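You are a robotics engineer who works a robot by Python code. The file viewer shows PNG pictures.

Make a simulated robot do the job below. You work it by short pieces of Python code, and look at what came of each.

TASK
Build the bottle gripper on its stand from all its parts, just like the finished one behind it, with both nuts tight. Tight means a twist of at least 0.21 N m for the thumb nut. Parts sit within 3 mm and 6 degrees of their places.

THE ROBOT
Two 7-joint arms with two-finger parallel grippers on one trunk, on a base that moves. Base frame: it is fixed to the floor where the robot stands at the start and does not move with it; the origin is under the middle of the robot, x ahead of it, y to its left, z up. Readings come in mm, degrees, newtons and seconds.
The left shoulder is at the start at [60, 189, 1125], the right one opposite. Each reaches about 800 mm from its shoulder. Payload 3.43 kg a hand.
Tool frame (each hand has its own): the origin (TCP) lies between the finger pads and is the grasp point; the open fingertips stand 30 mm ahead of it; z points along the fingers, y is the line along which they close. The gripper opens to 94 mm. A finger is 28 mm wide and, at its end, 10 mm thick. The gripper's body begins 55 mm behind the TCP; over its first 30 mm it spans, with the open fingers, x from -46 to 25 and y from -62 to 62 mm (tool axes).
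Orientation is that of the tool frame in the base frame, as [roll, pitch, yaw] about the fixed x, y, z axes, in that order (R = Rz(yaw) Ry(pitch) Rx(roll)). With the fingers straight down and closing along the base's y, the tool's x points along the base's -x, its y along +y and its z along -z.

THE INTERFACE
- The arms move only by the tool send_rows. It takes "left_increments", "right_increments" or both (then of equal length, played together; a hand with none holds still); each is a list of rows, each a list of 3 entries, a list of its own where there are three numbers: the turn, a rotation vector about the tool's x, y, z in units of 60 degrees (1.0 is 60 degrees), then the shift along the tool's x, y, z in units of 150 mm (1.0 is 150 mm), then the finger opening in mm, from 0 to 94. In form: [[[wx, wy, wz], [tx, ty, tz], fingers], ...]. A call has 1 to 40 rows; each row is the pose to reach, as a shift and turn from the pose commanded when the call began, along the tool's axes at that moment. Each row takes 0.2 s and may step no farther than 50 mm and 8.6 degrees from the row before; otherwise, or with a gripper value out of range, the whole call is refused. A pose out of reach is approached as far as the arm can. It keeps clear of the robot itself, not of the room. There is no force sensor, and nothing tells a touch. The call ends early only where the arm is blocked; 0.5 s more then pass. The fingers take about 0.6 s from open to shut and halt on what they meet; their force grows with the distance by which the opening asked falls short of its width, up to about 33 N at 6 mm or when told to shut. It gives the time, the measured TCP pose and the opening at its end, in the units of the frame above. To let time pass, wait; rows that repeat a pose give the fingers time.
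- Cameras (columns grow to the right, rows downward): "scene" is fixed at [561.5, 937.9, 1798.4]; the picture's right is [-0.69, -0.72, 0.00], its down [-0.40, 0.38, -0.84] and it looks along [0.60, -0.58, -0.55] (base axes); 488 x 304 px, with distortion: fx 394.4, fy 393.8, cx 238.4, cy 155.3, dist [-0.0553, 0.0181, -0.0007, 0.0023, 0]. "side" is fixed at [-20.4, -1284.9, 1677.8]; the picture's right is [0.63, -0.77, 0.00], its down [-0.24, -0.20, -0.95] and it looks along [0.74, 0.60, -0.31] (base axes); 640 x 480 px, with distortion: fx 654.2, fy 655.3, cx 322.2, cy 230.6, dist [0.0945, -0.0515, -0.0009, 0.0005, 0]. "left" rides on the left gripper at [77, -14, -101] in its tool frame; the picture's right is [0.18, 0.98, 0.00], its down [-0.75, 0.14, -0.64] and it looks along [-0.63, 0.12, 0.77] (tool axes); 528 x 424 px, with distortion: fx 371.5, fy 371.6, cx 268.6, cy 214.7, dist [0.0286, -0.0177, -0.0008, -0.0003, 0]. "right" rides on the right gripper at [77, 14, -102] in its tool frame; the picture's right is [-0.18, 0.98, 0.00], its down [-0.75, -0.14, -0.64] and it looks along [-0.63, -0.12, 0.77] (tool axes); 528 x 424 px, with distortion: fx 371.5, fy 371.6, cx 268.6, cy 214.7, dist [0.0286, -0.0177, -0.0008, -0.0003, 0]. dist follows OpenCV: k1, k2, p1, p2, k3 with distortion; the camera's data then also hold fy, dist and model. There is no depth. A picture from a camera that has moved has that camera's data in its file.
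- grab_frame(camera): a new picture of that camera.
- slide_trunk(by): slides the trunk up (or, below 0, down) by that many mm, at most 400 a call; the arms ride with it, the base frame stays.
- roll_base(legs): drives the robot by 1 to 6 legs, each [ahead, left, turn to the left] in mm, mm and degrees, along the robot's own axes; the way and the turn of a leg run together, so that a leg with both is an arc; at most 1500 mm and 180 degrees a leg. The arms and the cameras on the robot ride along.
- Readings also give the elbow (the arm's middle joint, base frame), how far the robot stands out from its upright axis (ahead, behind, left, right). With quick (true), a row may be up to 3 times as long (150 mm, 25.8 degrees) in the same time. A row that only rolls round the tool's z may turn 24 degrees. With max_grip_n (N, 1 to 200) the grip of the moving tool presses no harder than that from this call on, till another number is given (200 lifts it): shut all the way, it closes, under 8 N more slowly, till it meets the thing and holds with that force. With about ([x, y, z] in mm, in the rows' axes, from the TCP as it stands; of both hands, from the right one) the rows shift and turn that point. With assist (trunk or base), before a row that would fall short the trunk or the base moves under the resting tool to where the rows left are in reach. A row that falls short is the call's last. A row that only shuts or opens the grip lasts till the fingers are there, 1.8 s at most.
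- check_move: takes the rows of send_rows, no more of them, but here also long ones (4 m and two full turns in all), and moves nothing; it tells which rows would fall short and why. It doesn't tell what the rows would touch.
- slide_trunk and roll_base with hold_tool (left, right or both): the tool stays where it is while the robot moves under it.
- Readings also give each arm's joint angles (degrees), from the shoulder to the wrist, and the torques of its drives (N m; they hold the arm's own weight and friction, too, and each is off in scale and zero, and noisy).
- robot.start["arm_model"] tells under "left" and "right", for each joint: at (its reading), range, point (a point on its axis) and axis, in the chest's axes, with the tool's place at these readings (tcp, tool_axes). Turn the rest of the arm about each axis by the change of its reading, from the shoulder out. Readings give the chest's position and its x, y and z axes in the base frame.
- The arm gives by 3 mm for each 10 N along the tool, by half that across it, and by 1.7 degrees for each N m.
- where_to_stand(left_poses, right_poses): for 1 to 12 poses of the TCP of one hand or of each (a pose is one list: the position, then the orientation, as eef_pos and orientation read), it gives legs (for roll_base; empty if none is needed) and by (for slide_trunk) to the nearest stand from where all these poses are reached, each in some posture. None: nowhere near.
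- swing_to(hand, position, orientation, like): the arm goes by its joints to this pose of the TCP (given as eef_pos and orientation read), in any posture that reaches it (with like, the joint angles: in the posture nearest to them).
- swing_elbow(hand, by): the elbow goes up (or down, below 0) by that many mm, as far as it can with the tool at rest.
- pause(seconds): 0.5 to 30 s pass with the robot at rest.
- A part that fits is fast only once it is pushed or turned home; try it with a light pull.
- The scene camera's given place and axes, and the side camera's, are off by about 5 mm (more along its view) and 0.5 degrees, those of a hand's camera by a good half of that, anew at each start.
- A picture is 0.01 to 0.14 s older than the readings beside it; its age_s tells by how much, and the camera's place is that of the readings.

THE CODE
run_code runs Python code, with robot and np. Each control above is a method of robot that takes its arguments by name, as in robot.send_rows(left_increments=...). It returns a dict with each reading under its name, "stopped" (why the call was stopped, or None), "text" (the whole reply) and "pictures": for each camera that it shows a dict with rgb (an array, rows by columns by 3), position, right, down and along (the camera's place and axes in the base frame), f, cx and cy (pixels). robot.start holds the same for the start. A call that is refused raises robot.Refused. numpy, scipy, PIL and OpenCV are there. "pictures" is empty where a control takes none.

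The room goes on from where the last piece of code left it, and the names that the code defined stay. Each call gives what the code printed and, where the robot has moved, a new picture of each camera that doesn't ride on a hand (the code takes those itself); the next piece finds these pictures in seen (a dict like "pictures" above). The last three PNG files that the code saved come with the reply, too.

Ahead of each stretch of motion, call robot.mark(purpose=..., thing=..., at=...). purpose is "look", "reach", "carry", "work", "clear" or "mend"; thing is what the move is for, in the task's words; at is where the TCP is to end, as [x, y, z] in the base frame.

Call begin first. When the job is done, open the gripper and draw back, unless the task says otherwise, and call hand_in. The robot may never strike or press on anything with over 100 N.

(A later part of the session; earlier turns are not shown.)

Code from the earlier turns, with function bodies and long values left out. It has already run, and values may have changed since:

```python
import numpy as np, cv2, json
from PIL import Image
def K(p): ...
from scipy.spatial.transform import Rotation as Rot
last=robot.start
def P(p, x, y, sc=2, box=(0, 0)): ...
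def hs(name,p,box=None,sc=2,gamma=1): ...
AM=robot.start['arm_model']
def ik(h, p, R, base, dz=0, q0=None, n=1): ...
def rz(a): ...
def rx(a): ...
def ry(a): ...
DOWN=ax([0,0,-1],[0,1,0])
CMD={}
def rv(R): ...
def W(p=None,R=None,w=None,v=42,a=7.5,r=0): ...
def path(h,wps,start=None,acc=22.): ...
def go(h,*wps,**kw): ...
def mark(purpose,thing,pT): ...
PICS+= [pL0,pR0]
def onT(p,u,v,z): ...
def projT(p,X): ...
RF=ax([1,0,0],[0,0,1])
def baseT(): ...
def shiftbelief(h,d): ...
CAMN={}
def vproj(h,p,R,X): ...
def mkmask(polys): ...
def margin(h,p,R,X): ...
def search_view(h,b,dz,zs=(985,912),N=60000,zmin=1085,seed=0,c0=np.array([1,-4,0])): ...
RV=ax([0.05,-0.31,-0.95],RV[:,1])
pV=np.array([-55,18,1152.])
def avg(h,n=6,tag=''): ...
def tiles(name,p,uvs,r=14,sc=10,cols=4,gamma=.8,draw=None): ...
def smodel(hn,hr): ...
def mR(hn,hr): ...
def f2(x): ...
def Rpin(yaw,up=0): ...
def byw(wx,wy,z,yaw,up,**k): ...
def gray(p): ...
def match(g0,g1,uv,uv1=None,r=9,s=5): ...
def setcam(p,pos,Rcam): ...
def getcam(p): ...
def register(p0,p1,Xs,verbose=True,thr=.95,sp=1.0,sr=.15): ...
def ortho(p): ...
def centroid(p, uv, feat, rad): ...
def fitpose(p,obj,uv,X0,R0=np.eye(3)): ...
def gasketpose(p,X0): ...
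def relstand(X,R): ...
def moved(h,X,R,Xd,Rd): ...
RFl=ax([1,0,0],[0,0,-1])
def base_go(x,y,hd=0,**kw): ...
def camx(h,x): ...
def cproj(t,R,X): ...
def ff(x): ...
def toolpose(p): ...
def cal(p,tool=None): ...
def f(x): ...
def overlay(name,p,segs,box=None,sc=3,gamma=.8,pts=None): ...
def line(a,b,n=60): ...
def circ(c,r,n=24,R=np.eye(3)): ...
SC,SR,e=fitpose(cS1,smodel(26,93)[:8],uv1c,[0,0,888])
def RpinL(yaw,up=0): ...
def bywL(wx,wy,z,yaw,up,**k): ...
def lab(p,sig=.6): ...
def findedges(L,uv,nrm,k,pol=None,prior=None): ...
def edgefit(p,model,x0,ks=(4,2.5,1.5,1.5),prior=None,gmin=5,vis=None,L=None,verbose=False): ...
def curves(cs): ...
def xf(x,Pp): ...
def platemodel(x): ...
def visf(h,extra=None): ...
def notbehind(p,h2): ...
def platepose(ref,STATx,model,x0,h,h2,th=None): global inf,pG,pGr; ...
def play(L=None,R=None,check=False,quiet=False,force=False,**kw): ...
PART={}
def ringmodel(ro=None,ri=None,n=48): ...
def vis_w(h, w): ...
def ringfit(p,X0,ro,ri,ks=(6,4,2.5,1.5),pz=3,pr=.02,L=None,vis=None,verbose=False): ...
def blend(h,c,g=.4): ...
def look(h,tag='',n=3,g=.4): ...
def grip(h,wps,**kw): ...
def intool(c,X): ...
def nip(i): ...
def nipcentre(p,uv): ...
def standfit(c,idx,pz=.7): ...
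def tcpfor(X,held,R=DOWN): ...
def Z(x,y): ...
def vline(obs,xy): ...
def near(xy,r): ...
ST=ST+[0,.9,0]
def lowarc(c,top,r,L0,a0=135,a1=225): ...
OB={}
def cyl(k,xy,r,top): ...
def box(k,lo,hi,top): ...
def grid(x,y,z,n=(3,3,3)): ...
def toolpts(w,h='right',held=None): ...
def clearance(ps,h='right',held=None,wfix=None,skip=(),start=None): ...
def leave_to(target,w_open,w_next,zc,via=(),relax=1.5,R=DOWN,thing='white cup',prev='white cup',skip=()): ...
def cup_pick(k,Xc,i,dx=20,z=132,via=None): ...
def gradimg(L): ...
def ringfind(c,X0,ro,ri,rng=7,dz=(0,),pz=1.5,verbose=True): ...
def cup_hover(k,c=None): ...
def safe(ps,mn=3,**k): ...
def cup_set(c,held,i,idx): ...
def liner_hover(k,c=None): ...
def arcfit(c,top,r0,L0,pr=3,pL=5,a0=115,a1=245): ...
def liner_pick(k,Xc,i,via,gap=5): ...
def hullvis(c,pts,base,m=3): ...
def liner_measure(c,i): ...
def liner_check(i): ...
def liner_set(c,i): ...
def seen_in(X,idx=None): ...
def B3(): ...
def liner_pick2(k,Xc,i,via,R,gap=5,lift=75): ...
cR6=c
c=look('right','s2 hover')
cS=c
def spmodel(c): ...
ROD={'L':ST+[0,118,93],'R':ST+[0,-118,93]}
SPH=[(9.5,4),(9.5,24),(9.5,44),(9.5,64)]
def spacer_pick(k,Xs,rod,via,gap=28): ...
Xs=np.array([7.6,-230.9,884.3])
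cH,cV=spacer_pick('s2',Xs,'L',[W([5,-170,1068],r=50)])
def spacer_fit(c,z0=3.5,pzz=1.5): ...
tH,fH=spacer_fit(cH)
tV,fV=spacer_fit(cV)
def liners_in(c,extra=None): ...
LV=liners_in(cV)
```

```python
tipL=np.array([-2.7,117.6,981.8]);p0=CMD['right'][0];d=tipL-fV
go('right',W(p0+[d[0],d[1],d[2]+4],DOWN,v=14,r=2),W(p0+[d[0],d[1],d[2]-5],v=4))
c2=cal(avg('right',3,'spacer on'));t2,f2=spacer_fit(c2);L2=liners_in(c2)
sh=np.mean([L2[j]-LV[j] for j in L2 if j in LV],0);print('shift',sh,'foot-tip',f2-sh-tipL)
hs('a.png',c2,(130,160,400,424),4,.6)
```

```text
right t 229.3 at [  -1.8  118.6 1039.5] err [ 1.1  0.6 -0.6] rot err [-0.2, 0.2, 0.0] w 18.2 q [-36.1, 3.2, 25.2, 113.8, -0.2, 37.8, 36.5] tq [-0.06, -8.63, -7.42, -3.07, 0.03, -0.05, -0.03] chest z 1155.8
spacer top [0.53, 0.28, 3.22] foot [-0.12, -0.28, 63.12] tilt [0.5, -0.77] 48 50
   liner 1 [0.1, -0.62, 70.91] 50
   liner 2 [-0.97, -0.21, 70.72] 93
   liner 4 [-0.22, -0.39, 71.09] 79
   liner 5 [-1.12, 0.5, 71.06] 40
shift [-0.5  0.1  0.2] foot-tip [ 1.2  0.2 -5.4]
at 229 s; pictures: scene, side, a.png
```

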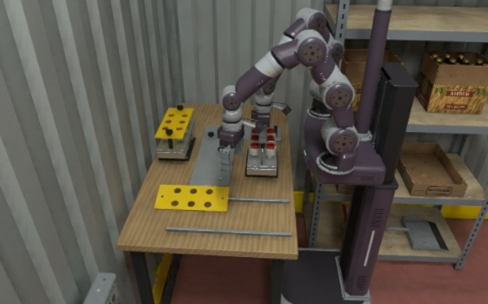

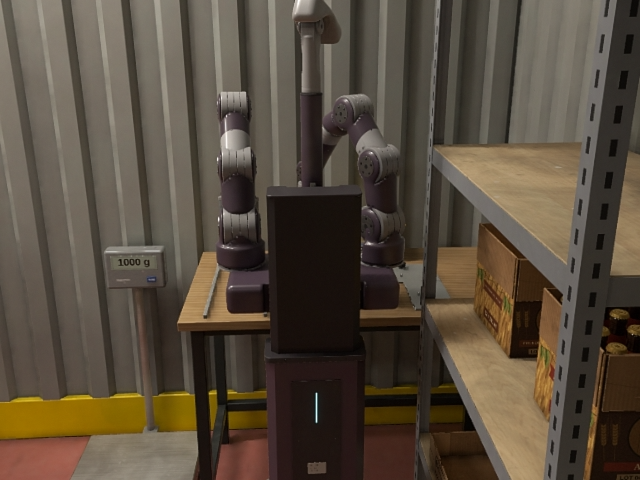

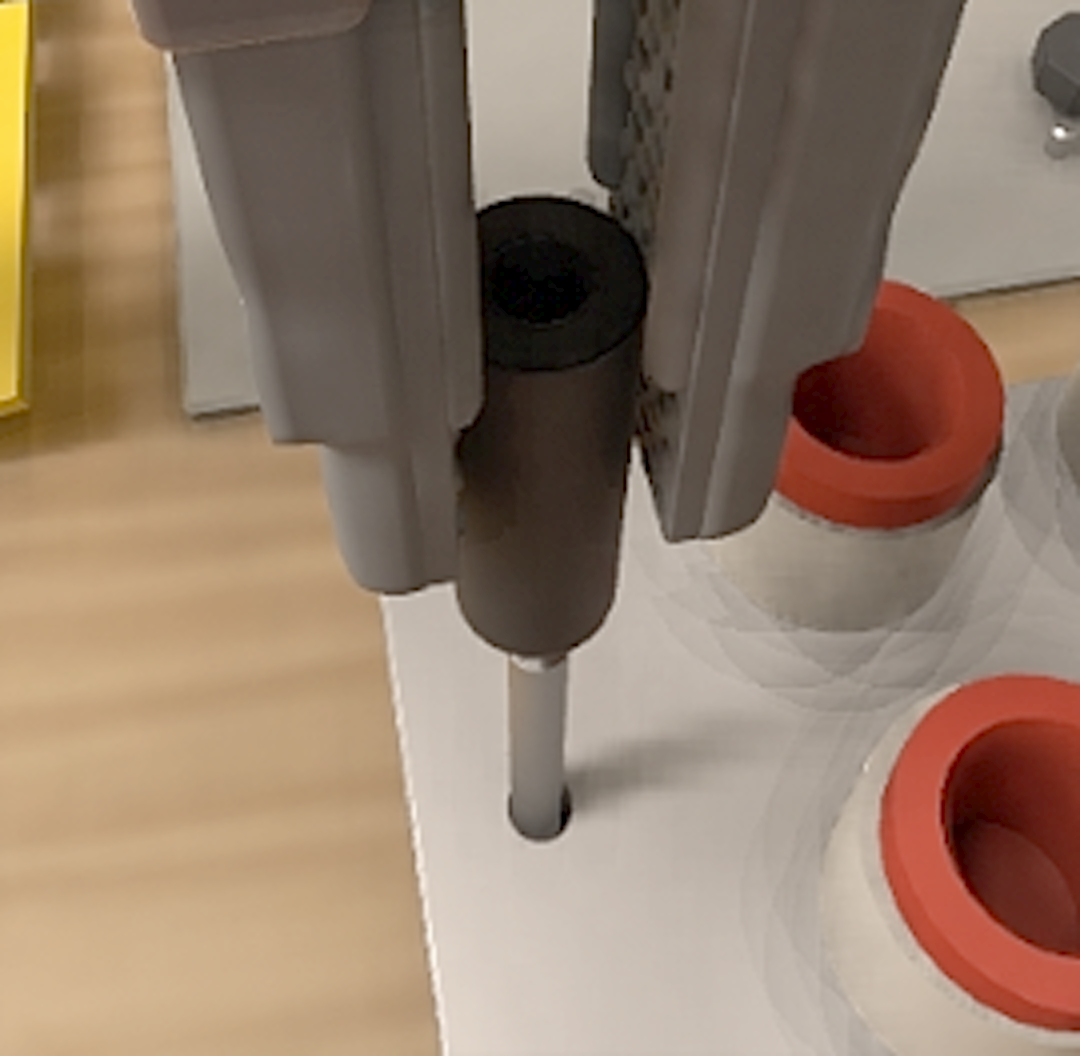

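```python
p0=CMD['right'][0];zl=np.mean([L2[j][2] for j in L2]);dz=(zl-60.2)-f2[2];print(dz)
go('right',W(p0+[-.6,0,-10],v=12,r=2),W(p0+[-.5,0,dz+6],v=20,r=1),W(p0+[-.5,0,dz-1.2],v=6))
c3=cal(avg('right',3,'spacer down'));t3,f3=spacer_fit(c3);L3=liners_in(c3);print(t3-ST,f3-ST)
hs('a.png',c3,(100,160,440,424),3,.6)
```

```text
-77.86513273028788
right t 230.8 at [ -1.9 117.7 961.8] err [ 1.5 -0.3  0.7] rot err [-0.1, 0.1, 0.0] w 18.2 q [-36.0, 11.5, 32.6, 112.4, -0.3, 23.5, 36.7] tq [-1.09, -8.8, -6.64, -1.56, 0.22, 0.4, -0.04] chest z 1155.4
spacer top [0.02, 0.16, 3.98] foot [-0.59, -0.44, 63.88] tilt [0.57, -0.78] 54 60
   liner 2 [-0.36, 0.5, 71.19] 82
   liner 5 [-0.03, 0.65, 70.59] 36
[  1.1 118.5  70.2] [  1.7 117.8  10.3]
at 231 s; pictures: scene, side, a.png
```

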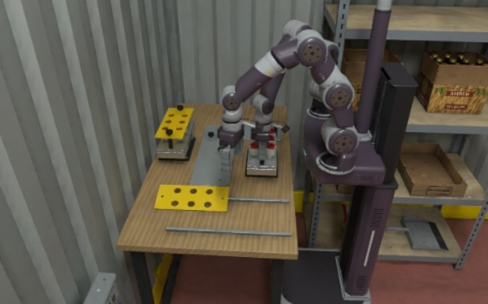

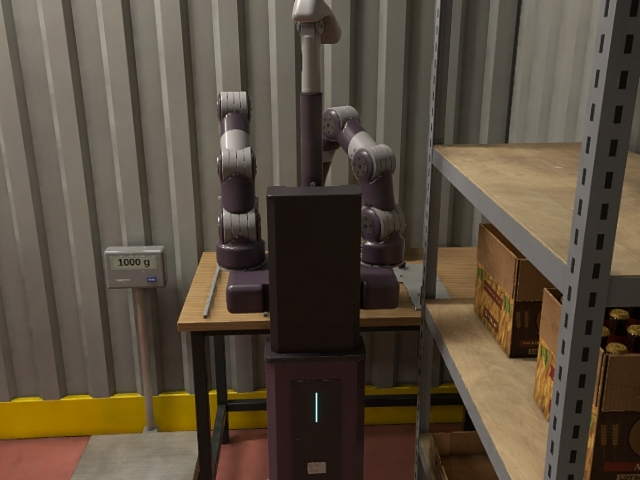

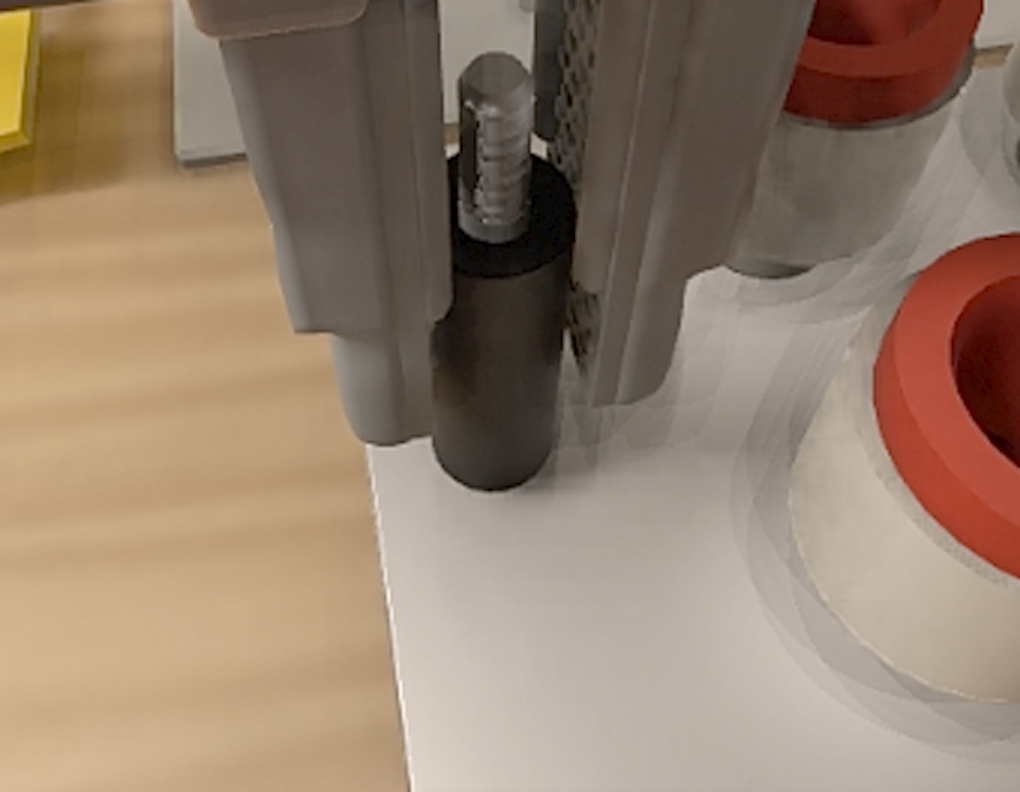

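```python
cRodL=c3
cyl('spL',ROD['L'],9.6,958.5)
leave_to([PART['s1'][0]-1,PART['s1'][1]+1,921],32,40,1034,via=[W([-40,-110,1028],r=40),W([-58,-190,1000],r=30)],R=DOWN,skip=('spL',),thing='black spacer',prev='black spacer',relax=.7)
c=look('right','s1 hover')
x0=ringfind(c,[*PART['s1'][:2],884.8],9.55,4.6,rng=5,pz=.7)[0]
x,inf=edgefit(c,spmodel(c),[*x0,0,0,59.9],ks=(3,2,1.5),prior=np.array([5,5,2,.02,.2,.01,1,.01]),vis=vis_w('right',c['w']));print(x.round(2),inf['inl']);Xs=x[:3]
overlay('a.png',c,[circ(Xs,9.55,36),circ(Xs,4.6,24),circ(Xs-[0,0,60],9.55,36)],box=(160,180,380,424),sc=4,gamma=.6)
hs('b.png',cRodL,(240,170,290,260),12,.6)
```

```text
clear [(9.5, 'rodL'), (10.8, 's1'), (12.3, 'l2'), (12.7, 'l5')]
right t 235.0 at [ -63.8 -231.7  921.4] err [-0.1 -2.3  0.4] rot err [-0.2, -0.3, 0.1] w 39.2 q [42.4, 8.8, 41.7, 119.7, 0.5, 9.6, -42.7] tq [-0.38, -8.54, -6.44, -1.09, -0.06, -0.05, 0.02] chest z 1155.2
  blend [-0.8, -2.3, 0.2] [-0.15, -0.23, 0.19]
edges 87 of 96 med res 0.14 inl 77
[ -63.1 -229.9  884.1    9.6    4.7    0.    -0.5   59.9] 133
at 235 s; pictures: scene, side, a.png, b.png
```

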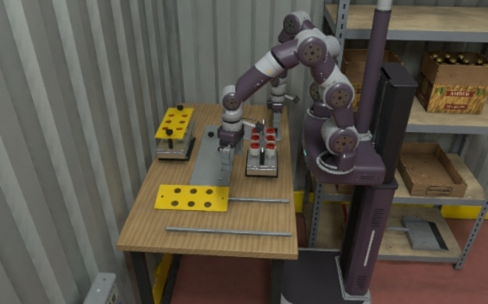

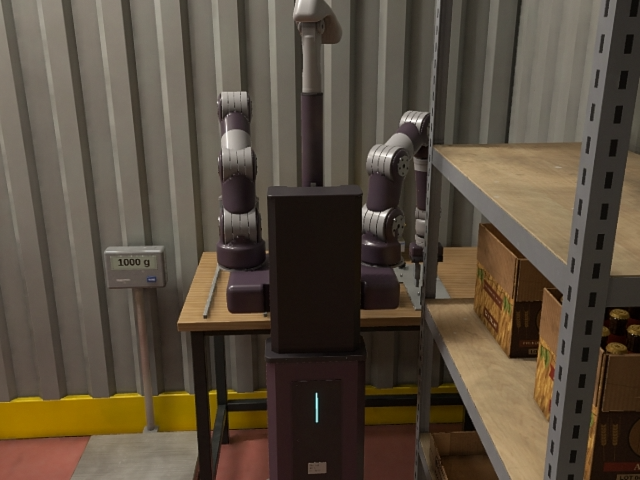

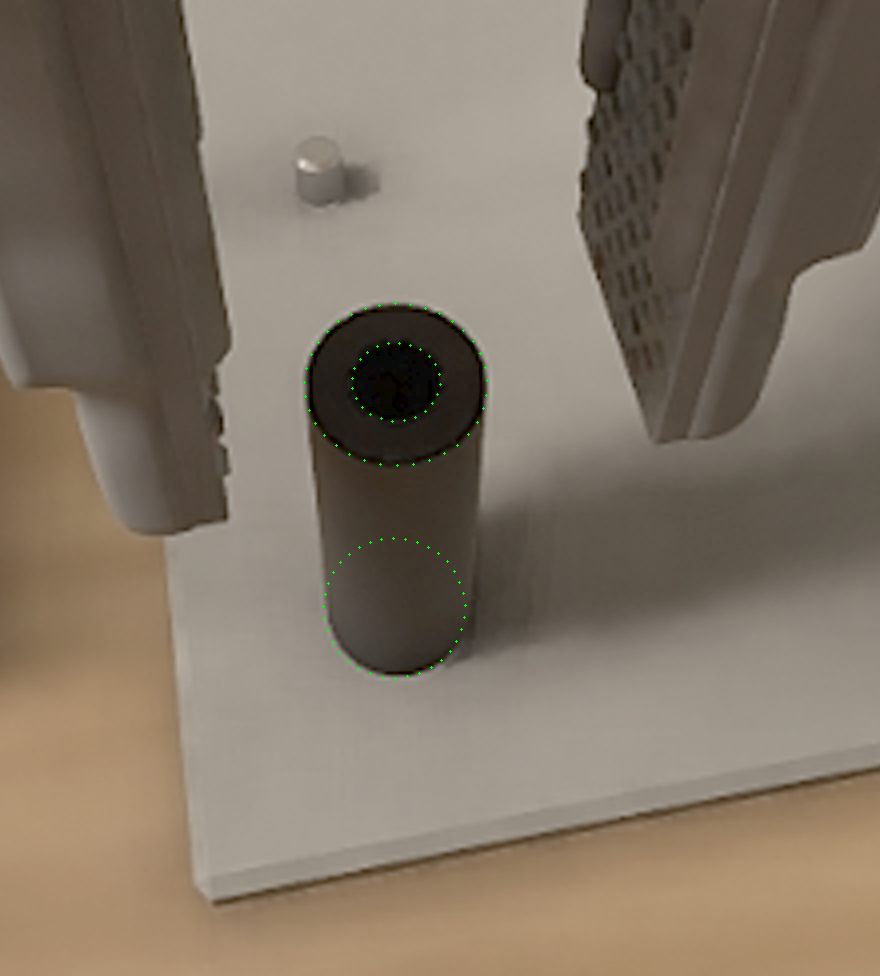

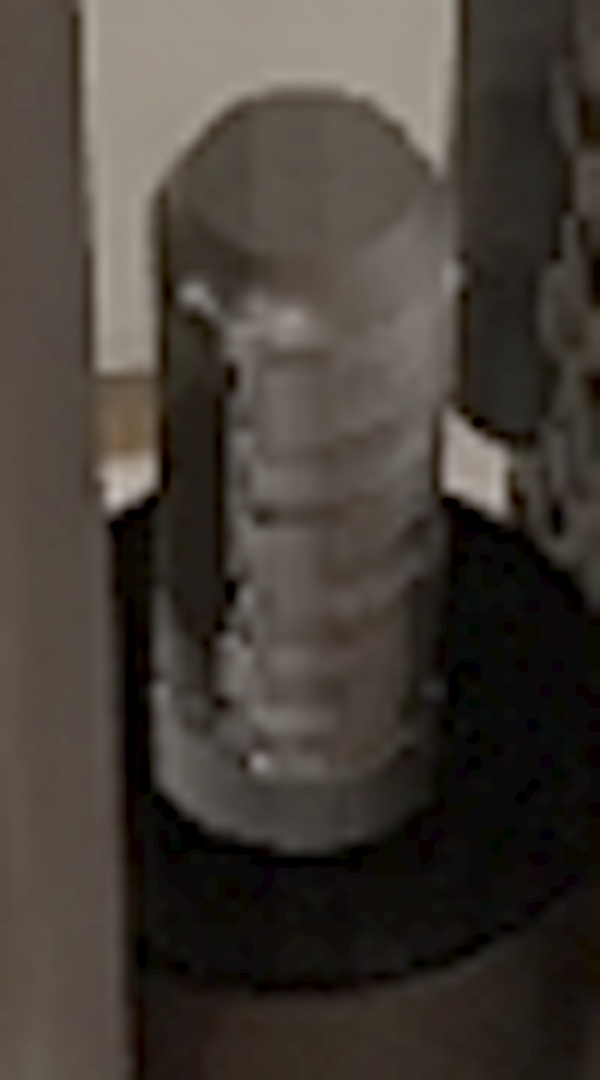

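```python
cH,cV=spacer_pick('s1',Xs+[0,-.4,0],'R',[W([-38,-185,1066],r=40)])
tH,fH=spacer_fit(cH);tV,fV=spacer_fit(cV);print(tV,fV)
LV=liners_in(cV)
overlay('a.png',cV,[circ(fV,9.55,36),circ(ROD['R']+[0,0,.8],3,24),circ(ROD['R']-[0,0,19.2],4,24),circ(ROD['R']-[0,0,82.2],4,24)],box=(235,290,295,390),sc=12,gamma=.7)
```

```text
clear [(33.1, 'board2'), (37.1, 'table'), (47.7, 'rodR'), (53.6, 'block')]
  clear [(25.7, 'rodR'), (55.4, 'block'), (61.4, 'l0'), (61.4, 'l3')]
w 18.1
right t 239.2 at [  -2.3 -117.8 1073.7] err [0.7 0.8 0.7] rot err [0.1, 0.3, -0.1] w 18.1 q [12.5, -9.0, 23.3, 124.1, 0.0, 41.7, -12.0] tq [0.1, -5.7, -6.18, -3.38, 0.03, -0.08, -0.04] chest z 1155.2
  blend [0.2, 0.7, 0.7] [0.1, 0.21, -0.16]
spacer top [0.64, 0.38, 2.46] foot [0.41, -0.44, 62.36] tilt [-0.06, -0.72] 44 45
spacer top [0.42, 0.12, 2.67] foot [0.27, -0.44, 62.57] tilt [0.05, -0.52] 46 47
[  -3.2 -117.8 1071. ] [  -3.1 -118.3 1011.1]
   liner 0 [-0.2, -0.38, 69.65] 39
   liner 3 [-0.52, -0.02, 69.86] 90
   liner 4 [-0.83, -1.04, 69.17] 90
at 239 s; pictures: scene, side, b.png, a.png
```

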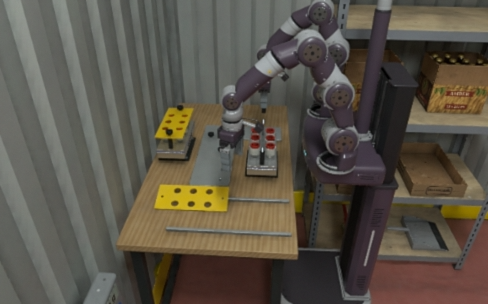

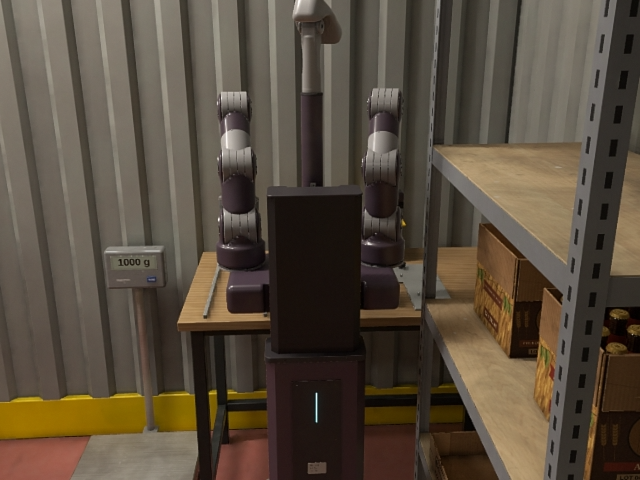

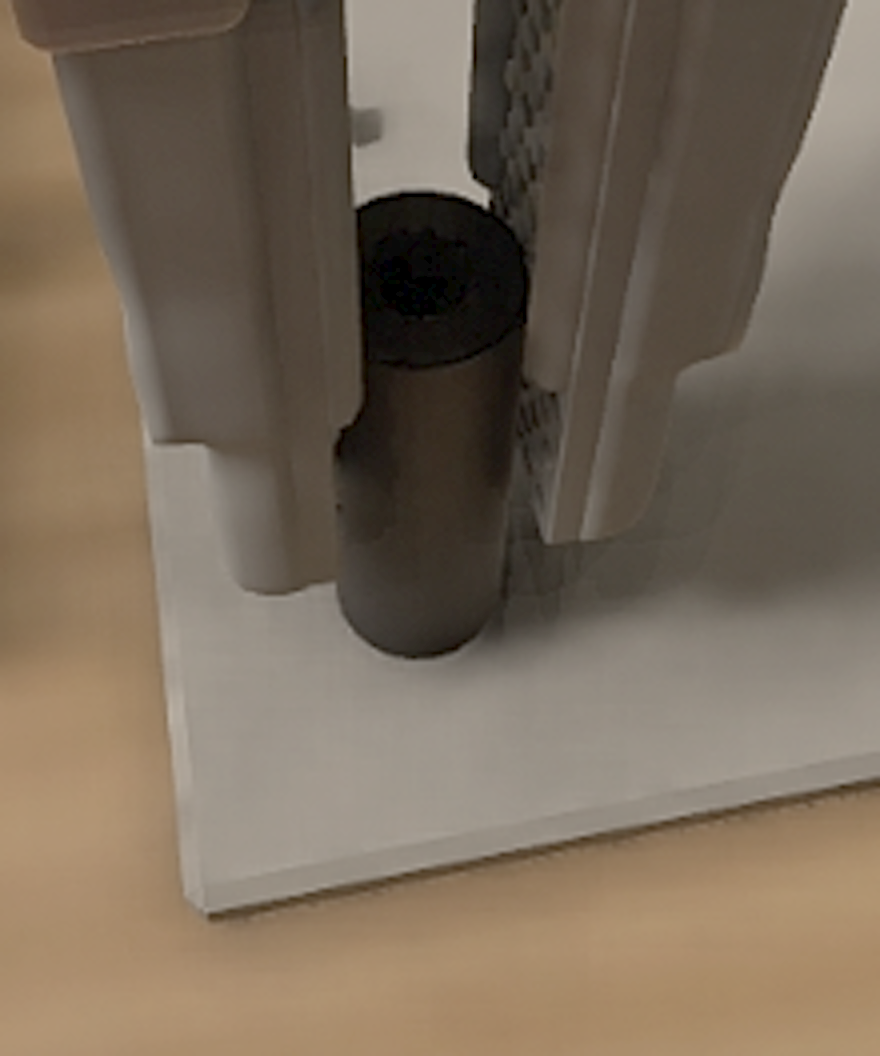

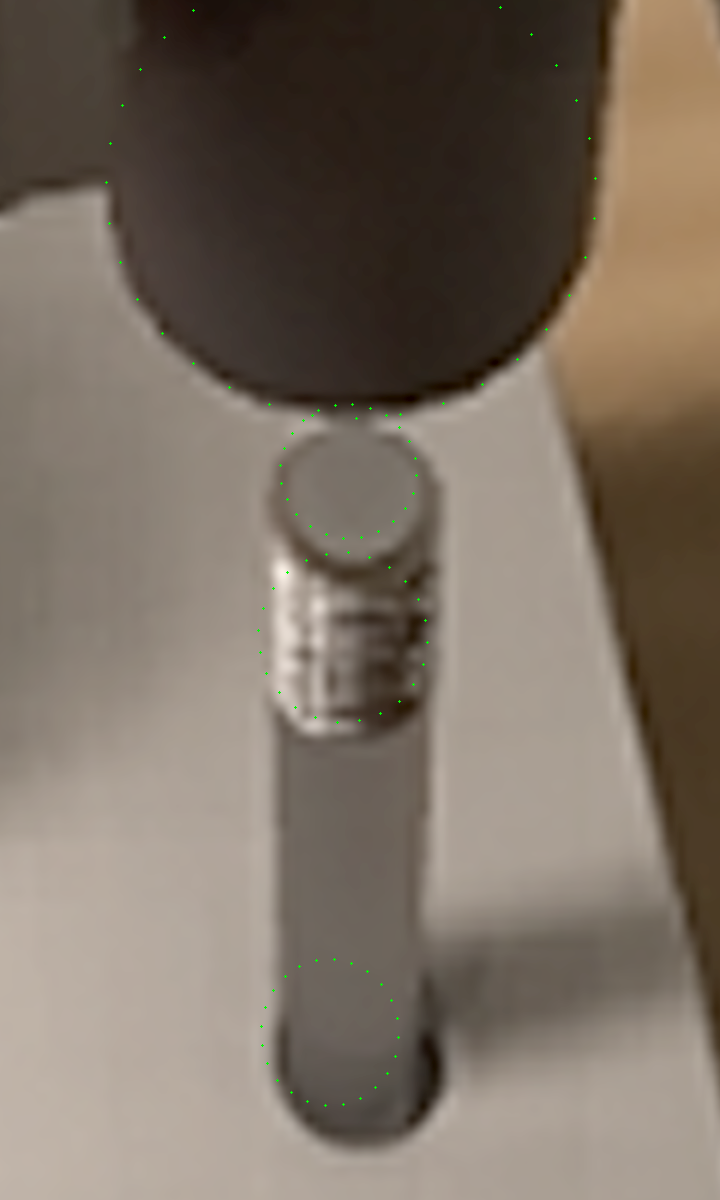

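```python
tipR=onT(*P(cV,353,494,12,(235,290)),980.6);print(tipR);p0=CMD['right'][0];d=tipR-fV
go('right',W(p0+[d[0]*.8,d[1]*.8,d[2]+4],DOWN,v=14,r=2),W(p0+[d[0]*.8,d[1]*.8,d[2]-5.5],v=4))
c2=cal(avg('right',3,'spacer on'));t2,f2=spacer_fit(c2);L2=liners_in(c2)
sh=np.mean([L2[j]-LV[j] for j in L2 if j in LV],0);e=f2-sh-tipR;print('shift',sh,'foot-tip',e)
hs('b.png',c2,(130,160,400,424),3,.6)
if e[2]<-3.5 and np.linalg.norm(e[:2])<1.6:
    p0=CMD['right'][0];zl=np.mean([L2[j][2] for j in L2]);dz=(zl-60.2)-f2[2];print(dz);cx,cy=-.4*e[:2]
    go('right',W(p0+[cx,cy,-10],v=12,r=2),W(p0+[cx,cy,dz+6],v=20,r=1),W(p0+[cx,cy,dz-1.2],v=6))
    c3=cal(avg('right',3,'spacer down'));t3,f3=spacer_fit(c3);L3=liners_in(c3);print(t3-ST,f3-ST)
    hs('a.png',c3,(100,160,440,424),3,.6)
```

```text
[  -3.6 -118.7  980.6]
right t 240.5 at [  -0.8 -118.  1037.2] err [ 2.3  0.3 -0.5] rot err [0.1, 0.3, -0.1] w 18.1 q [12.5, -5.5, 27.4, 124.4, 0.1, 33.7, -12.0] tq [-0.24, -5.8, -6.68, -3.39, 0.04, -0.06, 0.0] chest z 1155.2
spacer top [0.16, -0.01, 3.04] foot [0.15, -0.45, 62.93] tilt [-0.25, -0.33] 44 46
   liner 0 [0.22, 0.81, 69.75] 51
   liner 3 [0.13, 1.15, 69.28] 93
   liner 4 [0.03, 0.4, 68.49] 73
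shift [ 0.6  1.3 -0.4] foot-tip [ 1.8 -0.  -6.4]
at 240 s; pictures: scene, side, b.png
```

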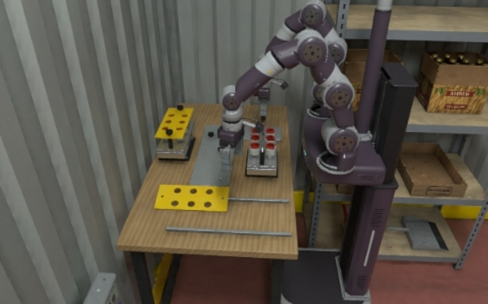

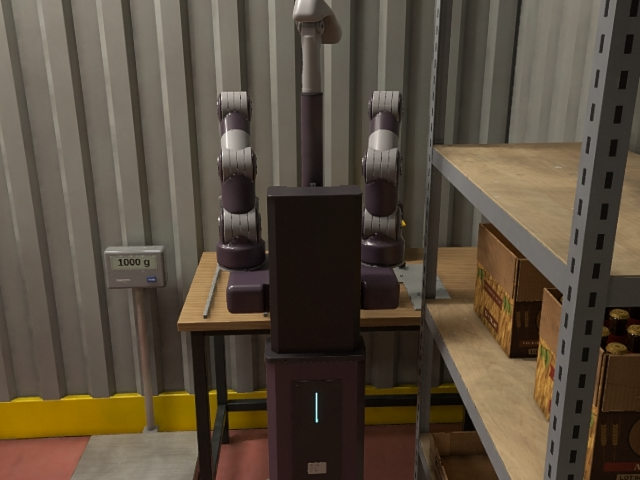

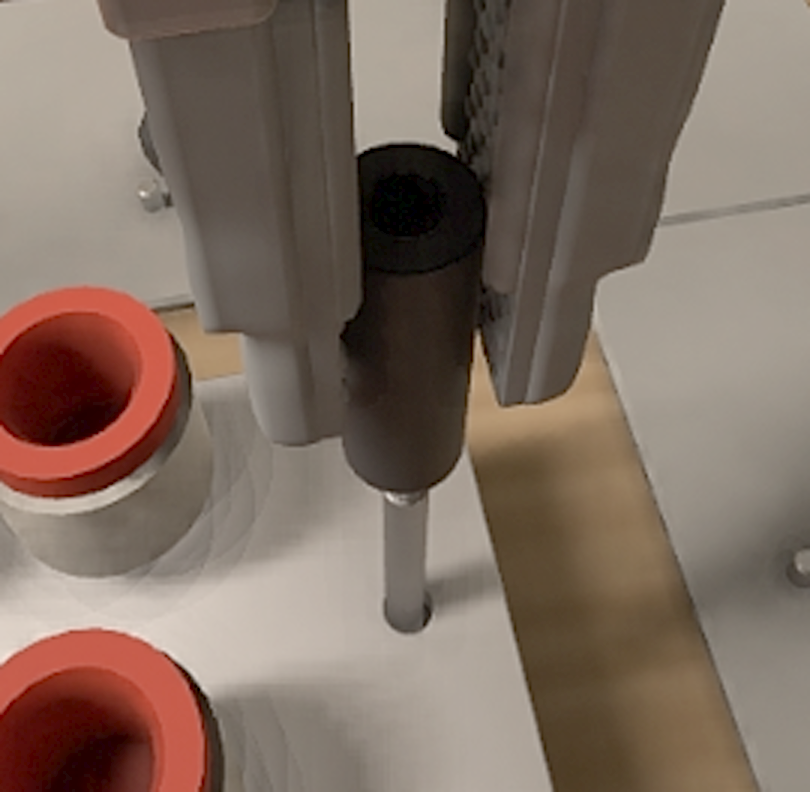

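```python
p0=CMD['right'][0];zl=np.mean([L2[j][2] for j in L2]);dz=(zl-60.2)-f2[2];print(dz);cx,cy=-1.1,0
go('right',W(p0+[cx,cy,-6],v=6,r=2),W(p0+[cx,cy,dz+6],v=18,r=1),W(p0+[cx,cy,dz-1.2],v=6))
c3=cal(avg('right',3,'spacer down'));t3,f3=spacer_fit(c3);L3=liners_in(c3);print(t3-ST,f3-ST);cRodR=c3
hs('a.png',c3,(100,160,440,424),3,.6);hs('b.png',cRodR,(240,170,290,260),12,.6)
```

```text
-76.85094523842815
right t 242.1 at [  -1.1 -118.8  959.9] err [ 3.1 -0.5  0.3] rot err [0.1, 0.2, -0.1] w 18.1 q [12.8, 3.7, 36.6, 122.4, 0.2, 17.4, -12.4] tq [0.27, -6.05, -5.16, -0.95, -0.04, 0.36, -0.01] chest z 1157.2
spacer top [0.44, 0.08, 2.8] foot [0.06, -0.36, 62.69] tilt [0.2, -0.36] 49 50
   liner 0 [0.75, 0.18, 69.63] 78
   liner 3 [0.63, 0.46, 69.35] 68
[   0.4 -118.4   69. ] [   0.6 -118.8    9.1]
at 242 s; pictures: scene, side, a.png, b.png
```

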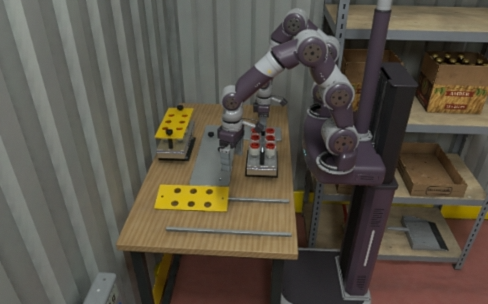

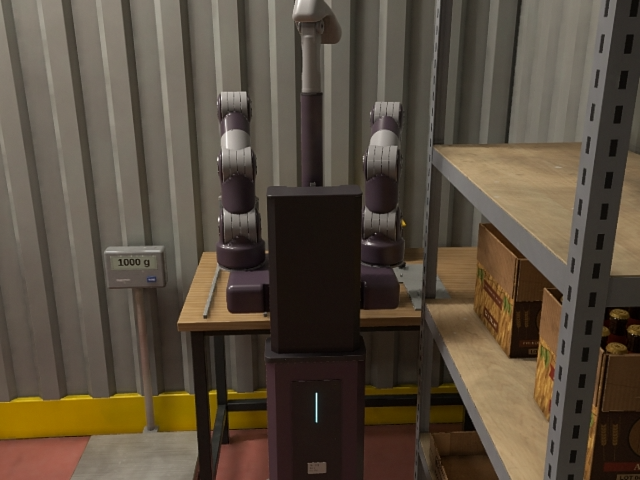

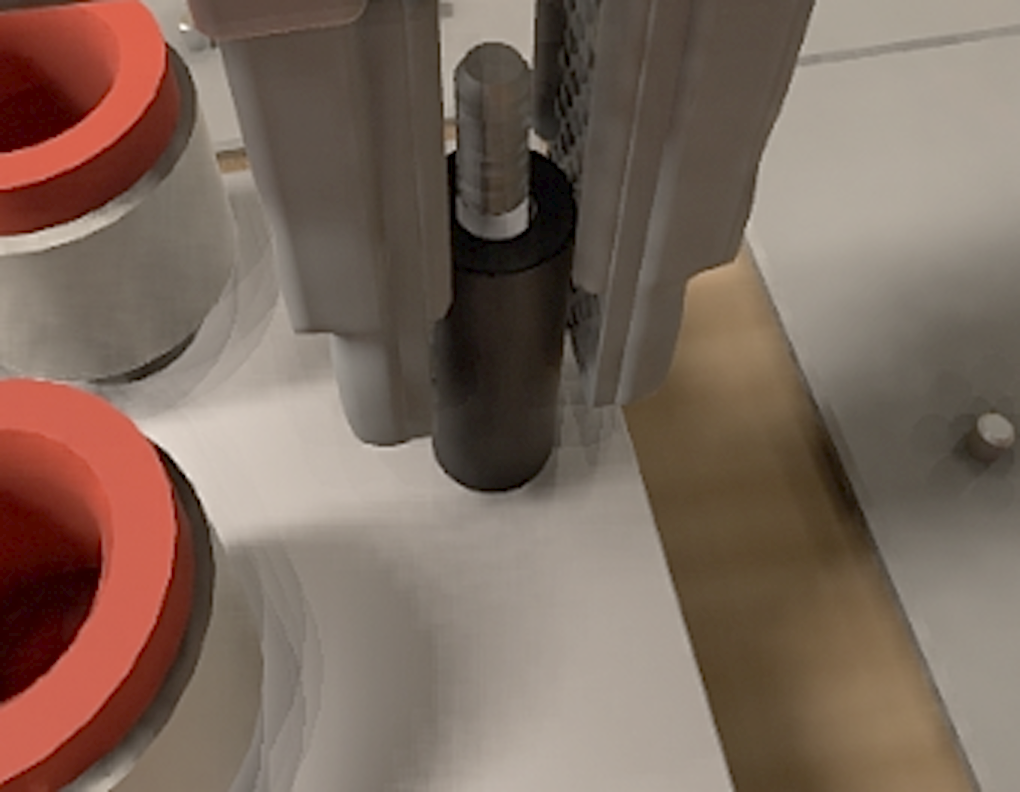

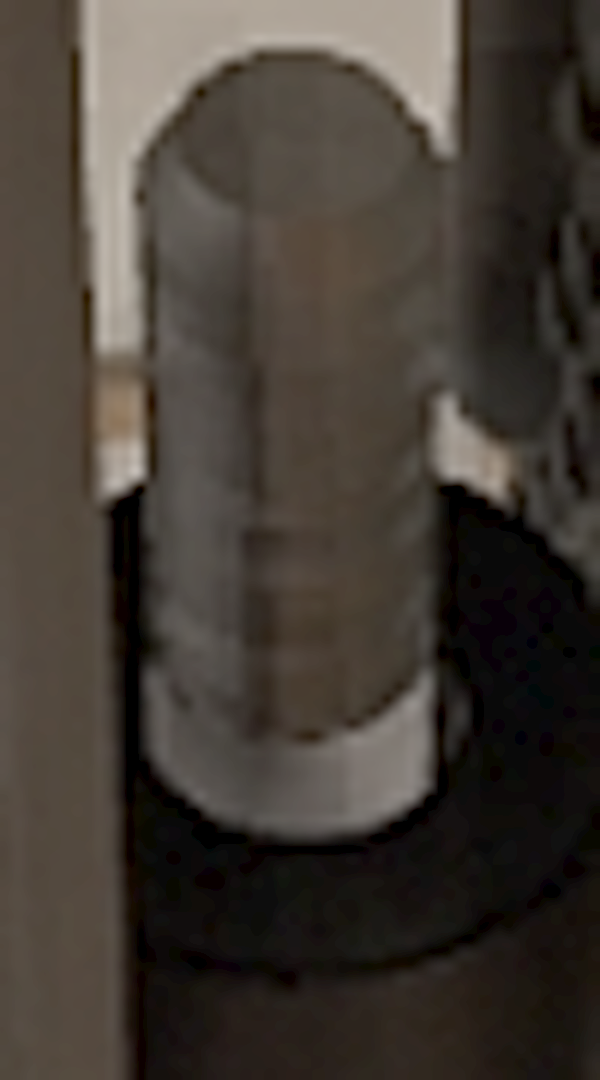

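```python
cyl('spR',ROD['R'],9.6,958.5)
cY=cal(avg('left',4,'yellow'));hs('a.png',cY,None,2,.8) if False else None
Image.fromarray(cv2.resize(cY['rgb'][::-1,::-1],None,fx=2,fy=2,interpolation=cv2.INTER_CUBIC)).save('a.png')
print(seen_in([265,270,840]))
```

```text
[(0, 'first', [234.0, 283.0], 470), (2, 'in', [281.0, 30.0], 400), (10, 'gasket', [475.0, 201.0], 743), (14, 'stand', [450.0, 299.0], 621), (16, 'stand', [450.0, 299.0], 621), (17, 'gasket over', [450.0, 300.0], 620), (18, 'gasket over', [450.0, 299.0], 620), (19, 'gasket on', [450.0, 300.0], 620), (20, 'gasket on', [450.0, 299.0], 621), (22, 'gasket down', [450.0, 299.0], 621), (24, 'steel', [300.0, 116.0], 425), (26, 'steel', [211.0, 119.0], 398), (27, 'steel', [205.0, 141.0], 360), (28, 'steel', [405.0, 190.0], 403), (30, 'steel', [335.0, 376.0], 558), (32, 'steel', [367.0, 229.0], 562), (38, 'steel', [301.0, 188.0], 542), (40, 'steel', [302.0, 189.0], 542), (42, 'steel', [300.0, 185.0], 551), (43, 'steel', [300.0, 184.0], 550), (45, 'steel', [298.0, 168.0], 581), (58, 'cup over', [501.0, 270.0], 490), (60, 'w5 hover', [254.0, 214.0], 578), (73, 'liner over', [508.0, 243.0], 458), (75, 'r3 hover', [191.0, 222.0], 509), (81, 'liner over', [496.0, 285.0], 501), (82, 'liner in', [511.0, 310.0], 486), (93, 'spacer over', [431.0, 238.0], 498), (94, 'spacer on', [441.0, 257.0], 474), (95, 'spacer down', [468.0, 314.0], 430), (101, 'yellow', [226.0, 191.0], 436)]
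at 242 s; pictures: a.png
```

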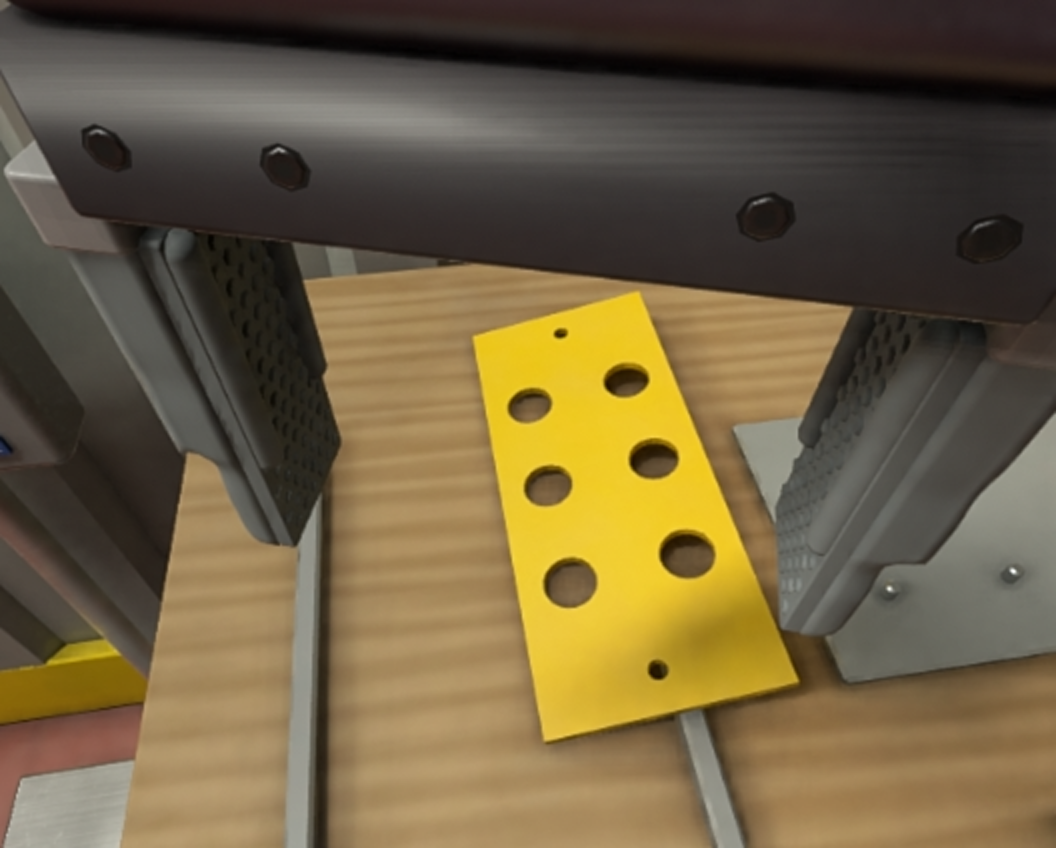

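```python
obj=np.array([[31.5,-63,0],[-31.5,-63,0],[31.5,0,0],[-31.5,0,0],[31.5,63,0],[-31.5,63,0],[0,-118,0],[0,118,0],[60,-138,0],[-60,-138,0],[-60,138,0],[60,138,0]],float)
px=[(529,405),(626,380),(547,485),(654,458),(570,582),(687,553),(560,333),(657,670),(474,338),(639,292),(798,682),(544,741)]
uv=np.array([P(cY,*q)[1:] for q in px])
X,R,f=fitpose(cY,obj,uv,[265,270,840],rx(-12)@rz(90));print(X,np.abs(f).max())
x0=np.r_[X,np.degrees(rv(R)),13,5,0]
x,inf=edgefit(cY,platemodel,x0,ks=(3,2,1.5,1.2),verbose=True,prior=np.array([5,5,5,3,3,3,1,1,.3]))
YX,YR=x[:3],Rot.from_rotvec(np.radians(x[3:6])).as_matrix();print(YX,x[6:].round(2).tolist());print(YR.round(3).tolist())
print((obj[8:]@YR.T+YX).round(1))
print(RF.round(2).tolist(),RFl.round(2).tolist())
for h in('left','right'):
    print(h,AM[h]['range'])
```

```text
[262.2 271.3 836.8] 0.5217355686791052
edges 340 of 340 med res 0.07 inl 340
[262.  271.5 837.6] [14.22, 4.66, 0.01]
[[-0.004, -1.0, -0.001], [0.979, -0.004, 0.206], [-0.206, -0.001, 0.979]]
[[399.8 330.8 825.3]
 [400.2 213.3 850. ]
 [124.2 212.2 849.9]
 [123.8 329.6 825.1]]
[[0.0, 0.0, 1.0], [1.0, 0.0, 0.0], [0.0, 1.0, 0.0]] [[0.0, 0.0, 1.0], [-1.0, 0.0, 0.0], [0.0, -1.0, 0.0]]
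left [[-129.0, 129.0], [-18.0, 155.0], [-26.0, 95.0], [2.0, 147.0], [-164.0, 164.0], [-115.0, 55.0], [-172.0, 172.0]]
right [[-129.0, 129.0], [-18.0, 155.0], [-26.0, 95.0], [2.0, 147.0], [-164.0, 164.0], [-115.0, 55.0], [-172.0, 172.0]]
at 242 s; pictures: none, as the robot has not moved
```

```python
print('bar',[onT(*P(cY,a,b_),834.5).round(1) for a,b_ in((679,716),(699,712),(722,846),(745,846))],'pegs',[onT(*P(cY,a,b_),832).round(1) for a,b_ in((890,588),(1011,572))],'board',[onT(*P(cY,a,b_),824.3).round(1) for a,b_ in((735,426),(847,681))])
def Rside(yaw,pit,camright=True):
    return rz(yaw)@ry(pit)@(RFl if camright else RF)
print(Rside(90,14).round(2))
b=B3();dz=baseT()[1];print(b,dz)
for cr in(True,False):
  for q0 in([0,30,30,90,-90,-80,0],[0,30,30,90,90,-80,0],[0,30,30,90,-90,-80,120],[0,30,30,90,90,-80,-120]):
    q,e,pts=ik('right',[158,215,877],Rside(90,14,cr),b,dz,q0=q0);print(cr,q.round(),e,pts[[1,3,5]].round().tolist())
print(RV.round(2),pV)
hs('a.png',PICS[17],None,2,.7)
```

```text
bar [array([122.5, 266.5, 834.5]), array([122.8, 256.8, 834.5]), array([ 69.1, 264.5, 834.5]), array([ 67.7, 255. , 834.5])] pegs [array([169.4, 138.3, 832. ]), array([168.4,  71.4, 832. ])] board [array([292.5, 176.2, 824.3]), array([129.2, 177.9, 824.3])]
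[[ 1.  -0.   0. ]
 [-0.  -0.2  1. ]
 [ 0.  -1.  -0.2]]
(np.float64(-309.83721011257774), np.float64(122.93198619421383), np.float64(0.3494757875829606)) 32.69999999999982
True [-11.  63.  37.  60. -84. -73. -70.] 0.0 [[-250.0, -65.0, 1158.0], [36.0, -8.0, 1169.0], [158.0, 16.0, 926.0]]
True [-16.  37.  94.  10.  93.  54. 130.] 46.3 [[-250.0, -65.0, 1158.0], [-65.0, -11.0, 1154.0], [124.0, 44.0, 965.0]]
True [-10.  86. -12. 135. -51. -91. 171.] 251.4 [[-250.0, -65.0, 1158.0], [66.0, -10.0, 1181.0], [-30.0, -27.0, 926.0]]
True [-11.  70.  20.  74. -83. -73. -74.] 0.0 [[-250.0, -65.0, 1158.0], [52.0, -5.0, 1177.0], [158.0, 16.0, 926.0]]
False [-11.  71.  19.  75. -83. -73. 106.] 0.0 [[-250.0, -65.0, 1158.0], [53.0, -5.0, 1177.0], [158.0, 16.0, 927.0]]
False [-11.  72.  16.  77. -83. -74. 106.] 0.0 [[-250.0, -65.0, 1158.0], [55.0, -4.0, 1178.0], [158.0, 16.0, 927.0]]
False [-11.  66.  30.  67. -84. -73. 108.] 0.0 [[-250.0, -65.0, 1158.0], [44.0, -7.0, 1173.0], [158.0, 16.0, 927.0]]
False [-16.  37.  94.  10.  93.  54. -50.] 46.3 [[-250.0, -65.0, 1158.0], [-65.0, -11.0, 1154.0], [124.0, 44.0, 965.0]]
[[-1.  -0.   0.1]
 [-0.   0.9 -0.3]
 [-0.  -0.3 -0.9]] [ -55.   18. 1152.]
at 242 s; pictures: a.png
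```

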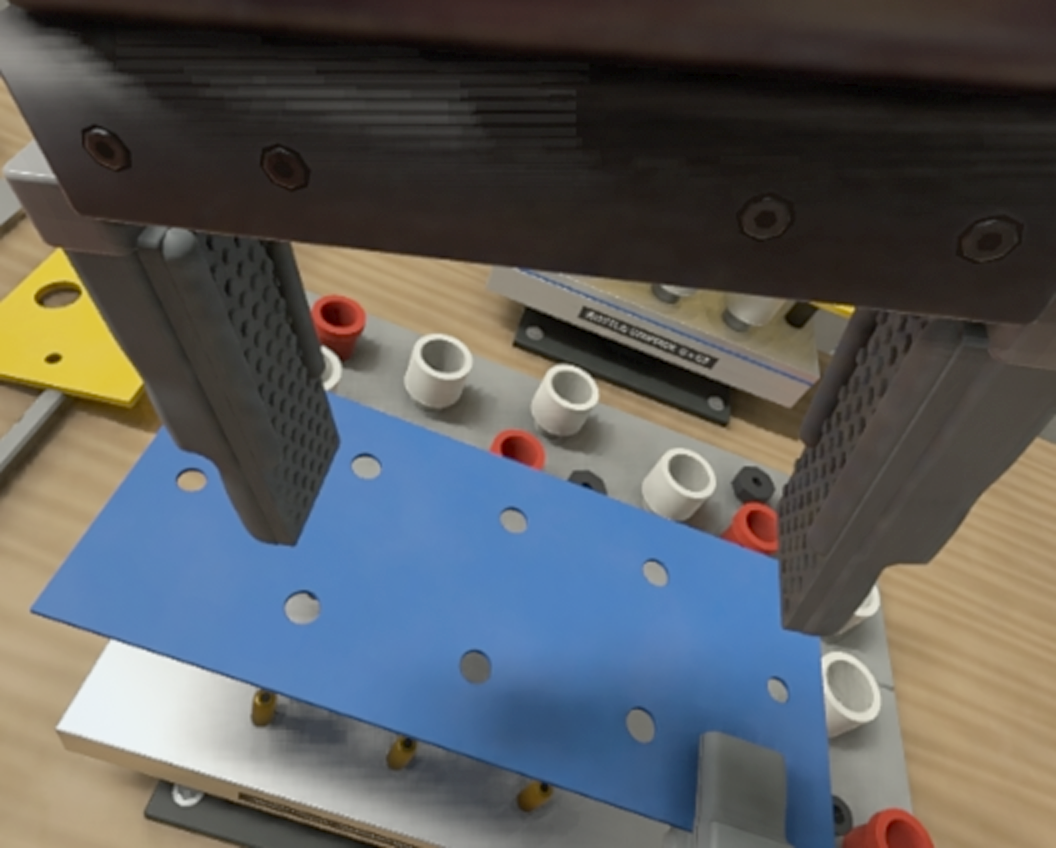

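```python
bP=(-545,135,0)
for p in([-3,54,1030],[-58,104,990],[-58,104,960],[-103,104,960],[-103,104,1040]):
    for dzz in (35,80):
        q,e,pts=ik('right',p,RFl,bP,dzz,q0=[-20,10,30,110,-20,-80,-90]);print(p,dzz,q.round(),e,pts[[2,3,5]].round().tolist())
need=np.array([[-3,s*118,z] for s in(1,-1) for z in(963,981,992)],float)
want=np.array([[-3+a,b_,990] for a in(-31.5,31.5) for b_ in(-63,0,63)]+[[-63,-138,990],[57,-138,990],[57,138,990],[-63,-138,898],[-63,0,898],[52,-168,1030],[52,68,1030]],float)
rs=np.random.RandomState(1);res=[]
tC,RnC=CAMN['left']
for it in range(60000):
    R=rz(rs.uniform(-70,20))@ry(rs.uniform(-35,15))@rx(rs.uniform(-30,30))@DOWN
    C=np.array([rs.uniform(-220,-40),rs.uniform(0,220),rs.uniform(1190,1330)]);p=C-R@tC
    if (toolpts(94,'left')@R.T+p)[:,2].min()<1100: continue
    m=margin('left',p,R,need)
    if m.min()<9: continue
    m2=margin('left',p,R,want);d=np.linalg.norm(need-C,axis=1).max()
    res.append((d-6*(m2>6).sum(),d,(m2>6).sum(),m.min(),p,R,C))
res.sort(key=lambda r:r[0]);print(len(res));k=0;VIEWS=[]
for r in res[:400]:
    q,e,pts=ik('left',r[4],r[5],bP,35,q0=[20,20,10,80,0,40,0])
    if e<.5:
        VIEWS.append((r,q));print(round(r[1]),r[2],round(r[3]),r[4].round(),r[6].round(),r[5][:,2].round(2),q.round());k+=1
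        if k>14: break
```

```text
[-3, 54, 1030] 35 [-21.  34.  41. 102.  21. -88. -91.] 0.0 [[-403.0, -21.0, 1291.0], [-251.0, 37.0, 1299.0], [-208.0, 54.0, 1030.0]]
[-3, 54, 1030] 80 [-21.  43.  42.  96.  21. -91. -90.] 0.0 [[-385.0, -15.0, 1321.0], [-235.0, 44.0, 1301.0], [-208.0, 54.0, 1030.0]]
[-58, 104, 990] 35 [-35.  39.  45. 100.  35. -94. -87.] 0.0 [[-404.0, 5.0, 1283.0], [-272.0, 98.0, 1262.0], [-263.0, 104.0, 990.0]]
[-58, 104, 990] 80 [-35.  49.  46.  93.  36. -96. -85.] 0.0 [[-388.0, 15.0, 1310.0], [-261.0, 105.0, 1263.0], [-263.0, 104.0, 990.0]]
[-58, 104, 960] 35 [-35.  46.  46.  96.  35. -96. -86.] 0.0 [[-393.0, 12.0, 1271.0], [-265.0, 103.0, 1233.0], [-263.0, 104.0, 960.0]]
[-58, 104, 960] 80 [-35.  56.  45.  89.  36. -97. -85.] 0.0 [[-379.0, 22.0, 1295.0], [-257.0, 109.0, 1232.0], [-263.0, 104.0, 960.0]]
[-103, 104, 960] 35 [-42.  43.  51.  99.  42. -99. -81.] 0.0 [[-406.0, 18.0, 1277.0], [-289.0, 121.0, 1231.0], [-308.0, 104.0, 960.0]]
[-103, 104, 960] 80 [ -42.   53.   51.   91.   43. -101.  -80.] 0.0 [[-391.0, 30.0, 1301.0], [-282.0, 127.0, 1230.0], [-308.0, 104.0, 960.0]]
[-103, 104, 1040] 35 [-42.  26.  48. 112.  42. -94. -86.] 0.0 [[-434.0, -7.0, 1303.0], [-313.0, 100.0, 1313.0], [-308.0, 104.0, 1040.0]]
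[-103, 104, 1040] 80 [-42.  35.  51. 105.  42. -98. -83.] 0.0 [[-418.0, 7.0, 1335.0], [-298.0, 113.0, 1312.0], [-308.0, 104.0, 1040.0]]
4027
332 9 15 [ -79.   -1. 1148.] [-194.    3. 1206.] [ 0.4 -0.1 -0.9] [-45.  24.  13.  77. -21.  47.  46.]
335 9 11 [ -75.   41. 1137.] [-180.   24. 1210.] [ 0.3  0.  -0.9] [-39.  25.  12.  78. -14.  53.  49.]
347 10 13 [ -94.   20. 1151.] [-209.   17. 1207.] [ 0.5 -0.  -0.9] [-45.  18.  16.  82. -25.  46.  53.]
336 8 15 [ -63.    3. 1147.] [-155.    3. 1237.] [ 0.2 -0.3 -0.9] [-35.  30.   8.  73.   9.  53.  39.]
345 9 11 [ -87.    3. 1147.] [-195.   23. 1212.] [ 0.4 -0.1 -0.9] [-43.  24.  12.  78. -15.  49.  31.]
345 8 11 [-101.   -8. 1146.] [-215.   12. 1201.] [ 0.4 -0.3 -0.8] [-42.  15.  17.  89.  -8.  28.  41.]
353 9 32 [ -87.   12. 1147.] [-193.   46. 1211.] [ 0.3 -0.2 -0.9] [-38.  19.  13.  85.  -0.  38.  20.]
349 8 17 [ -53.   -4. 1167.] [-150.   17. 1249.] [ 0.2 -0.3 -0.9] [-34.  37.  -5.  76.  10.  54.  25.]
355 9 22 [ -90.   -8. 1153.] [-186.   18. 1235.] [ 0.2 -0.3 -0.9] [-36.  24.  10.  79.  12.  48.  23.]
355 9 26 [ -48.   40. 1150.] [-143.   68. 1232.] [ 0.2 -0.3 -0.9] [-28.  27.   9.  76.  16.  50.  12.]
350 8 22 [ -66.   42. 1140.] [-172.   64. 1210.] [ 0.3 -0.1 -0.9] [-37.  23.  12.  80. -10.  47.  21.]
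362 10 36 [-101.   -5. 1150.] [-187.   25. 1240.] [ 0.1 -0.3 -0.9] [-35.  26.   9.  78.  17.  53.  19.]
359 9 10 [-102.   34. 1138.] [-213.   51. 1200.] [ 0.4 -0.1 -0.9] [-41.  15.  16.  89. -14.  38.  35.]
360 9 15 [ -75.   34. 1153.] [-179.   55. 1225.] [ 0.3 -0.3 -0.9] [-32.  17.  13.  87.  13.  37.  20.]
354 8 36 [-102.   -7. 1158.] [-216.   12. 1214.] [ 0.4 -0.2 -0.9] [-45.  18.  14.  83. -16.  41.  40.]
at 242 s; pictures: none, as the robot has not moved
```

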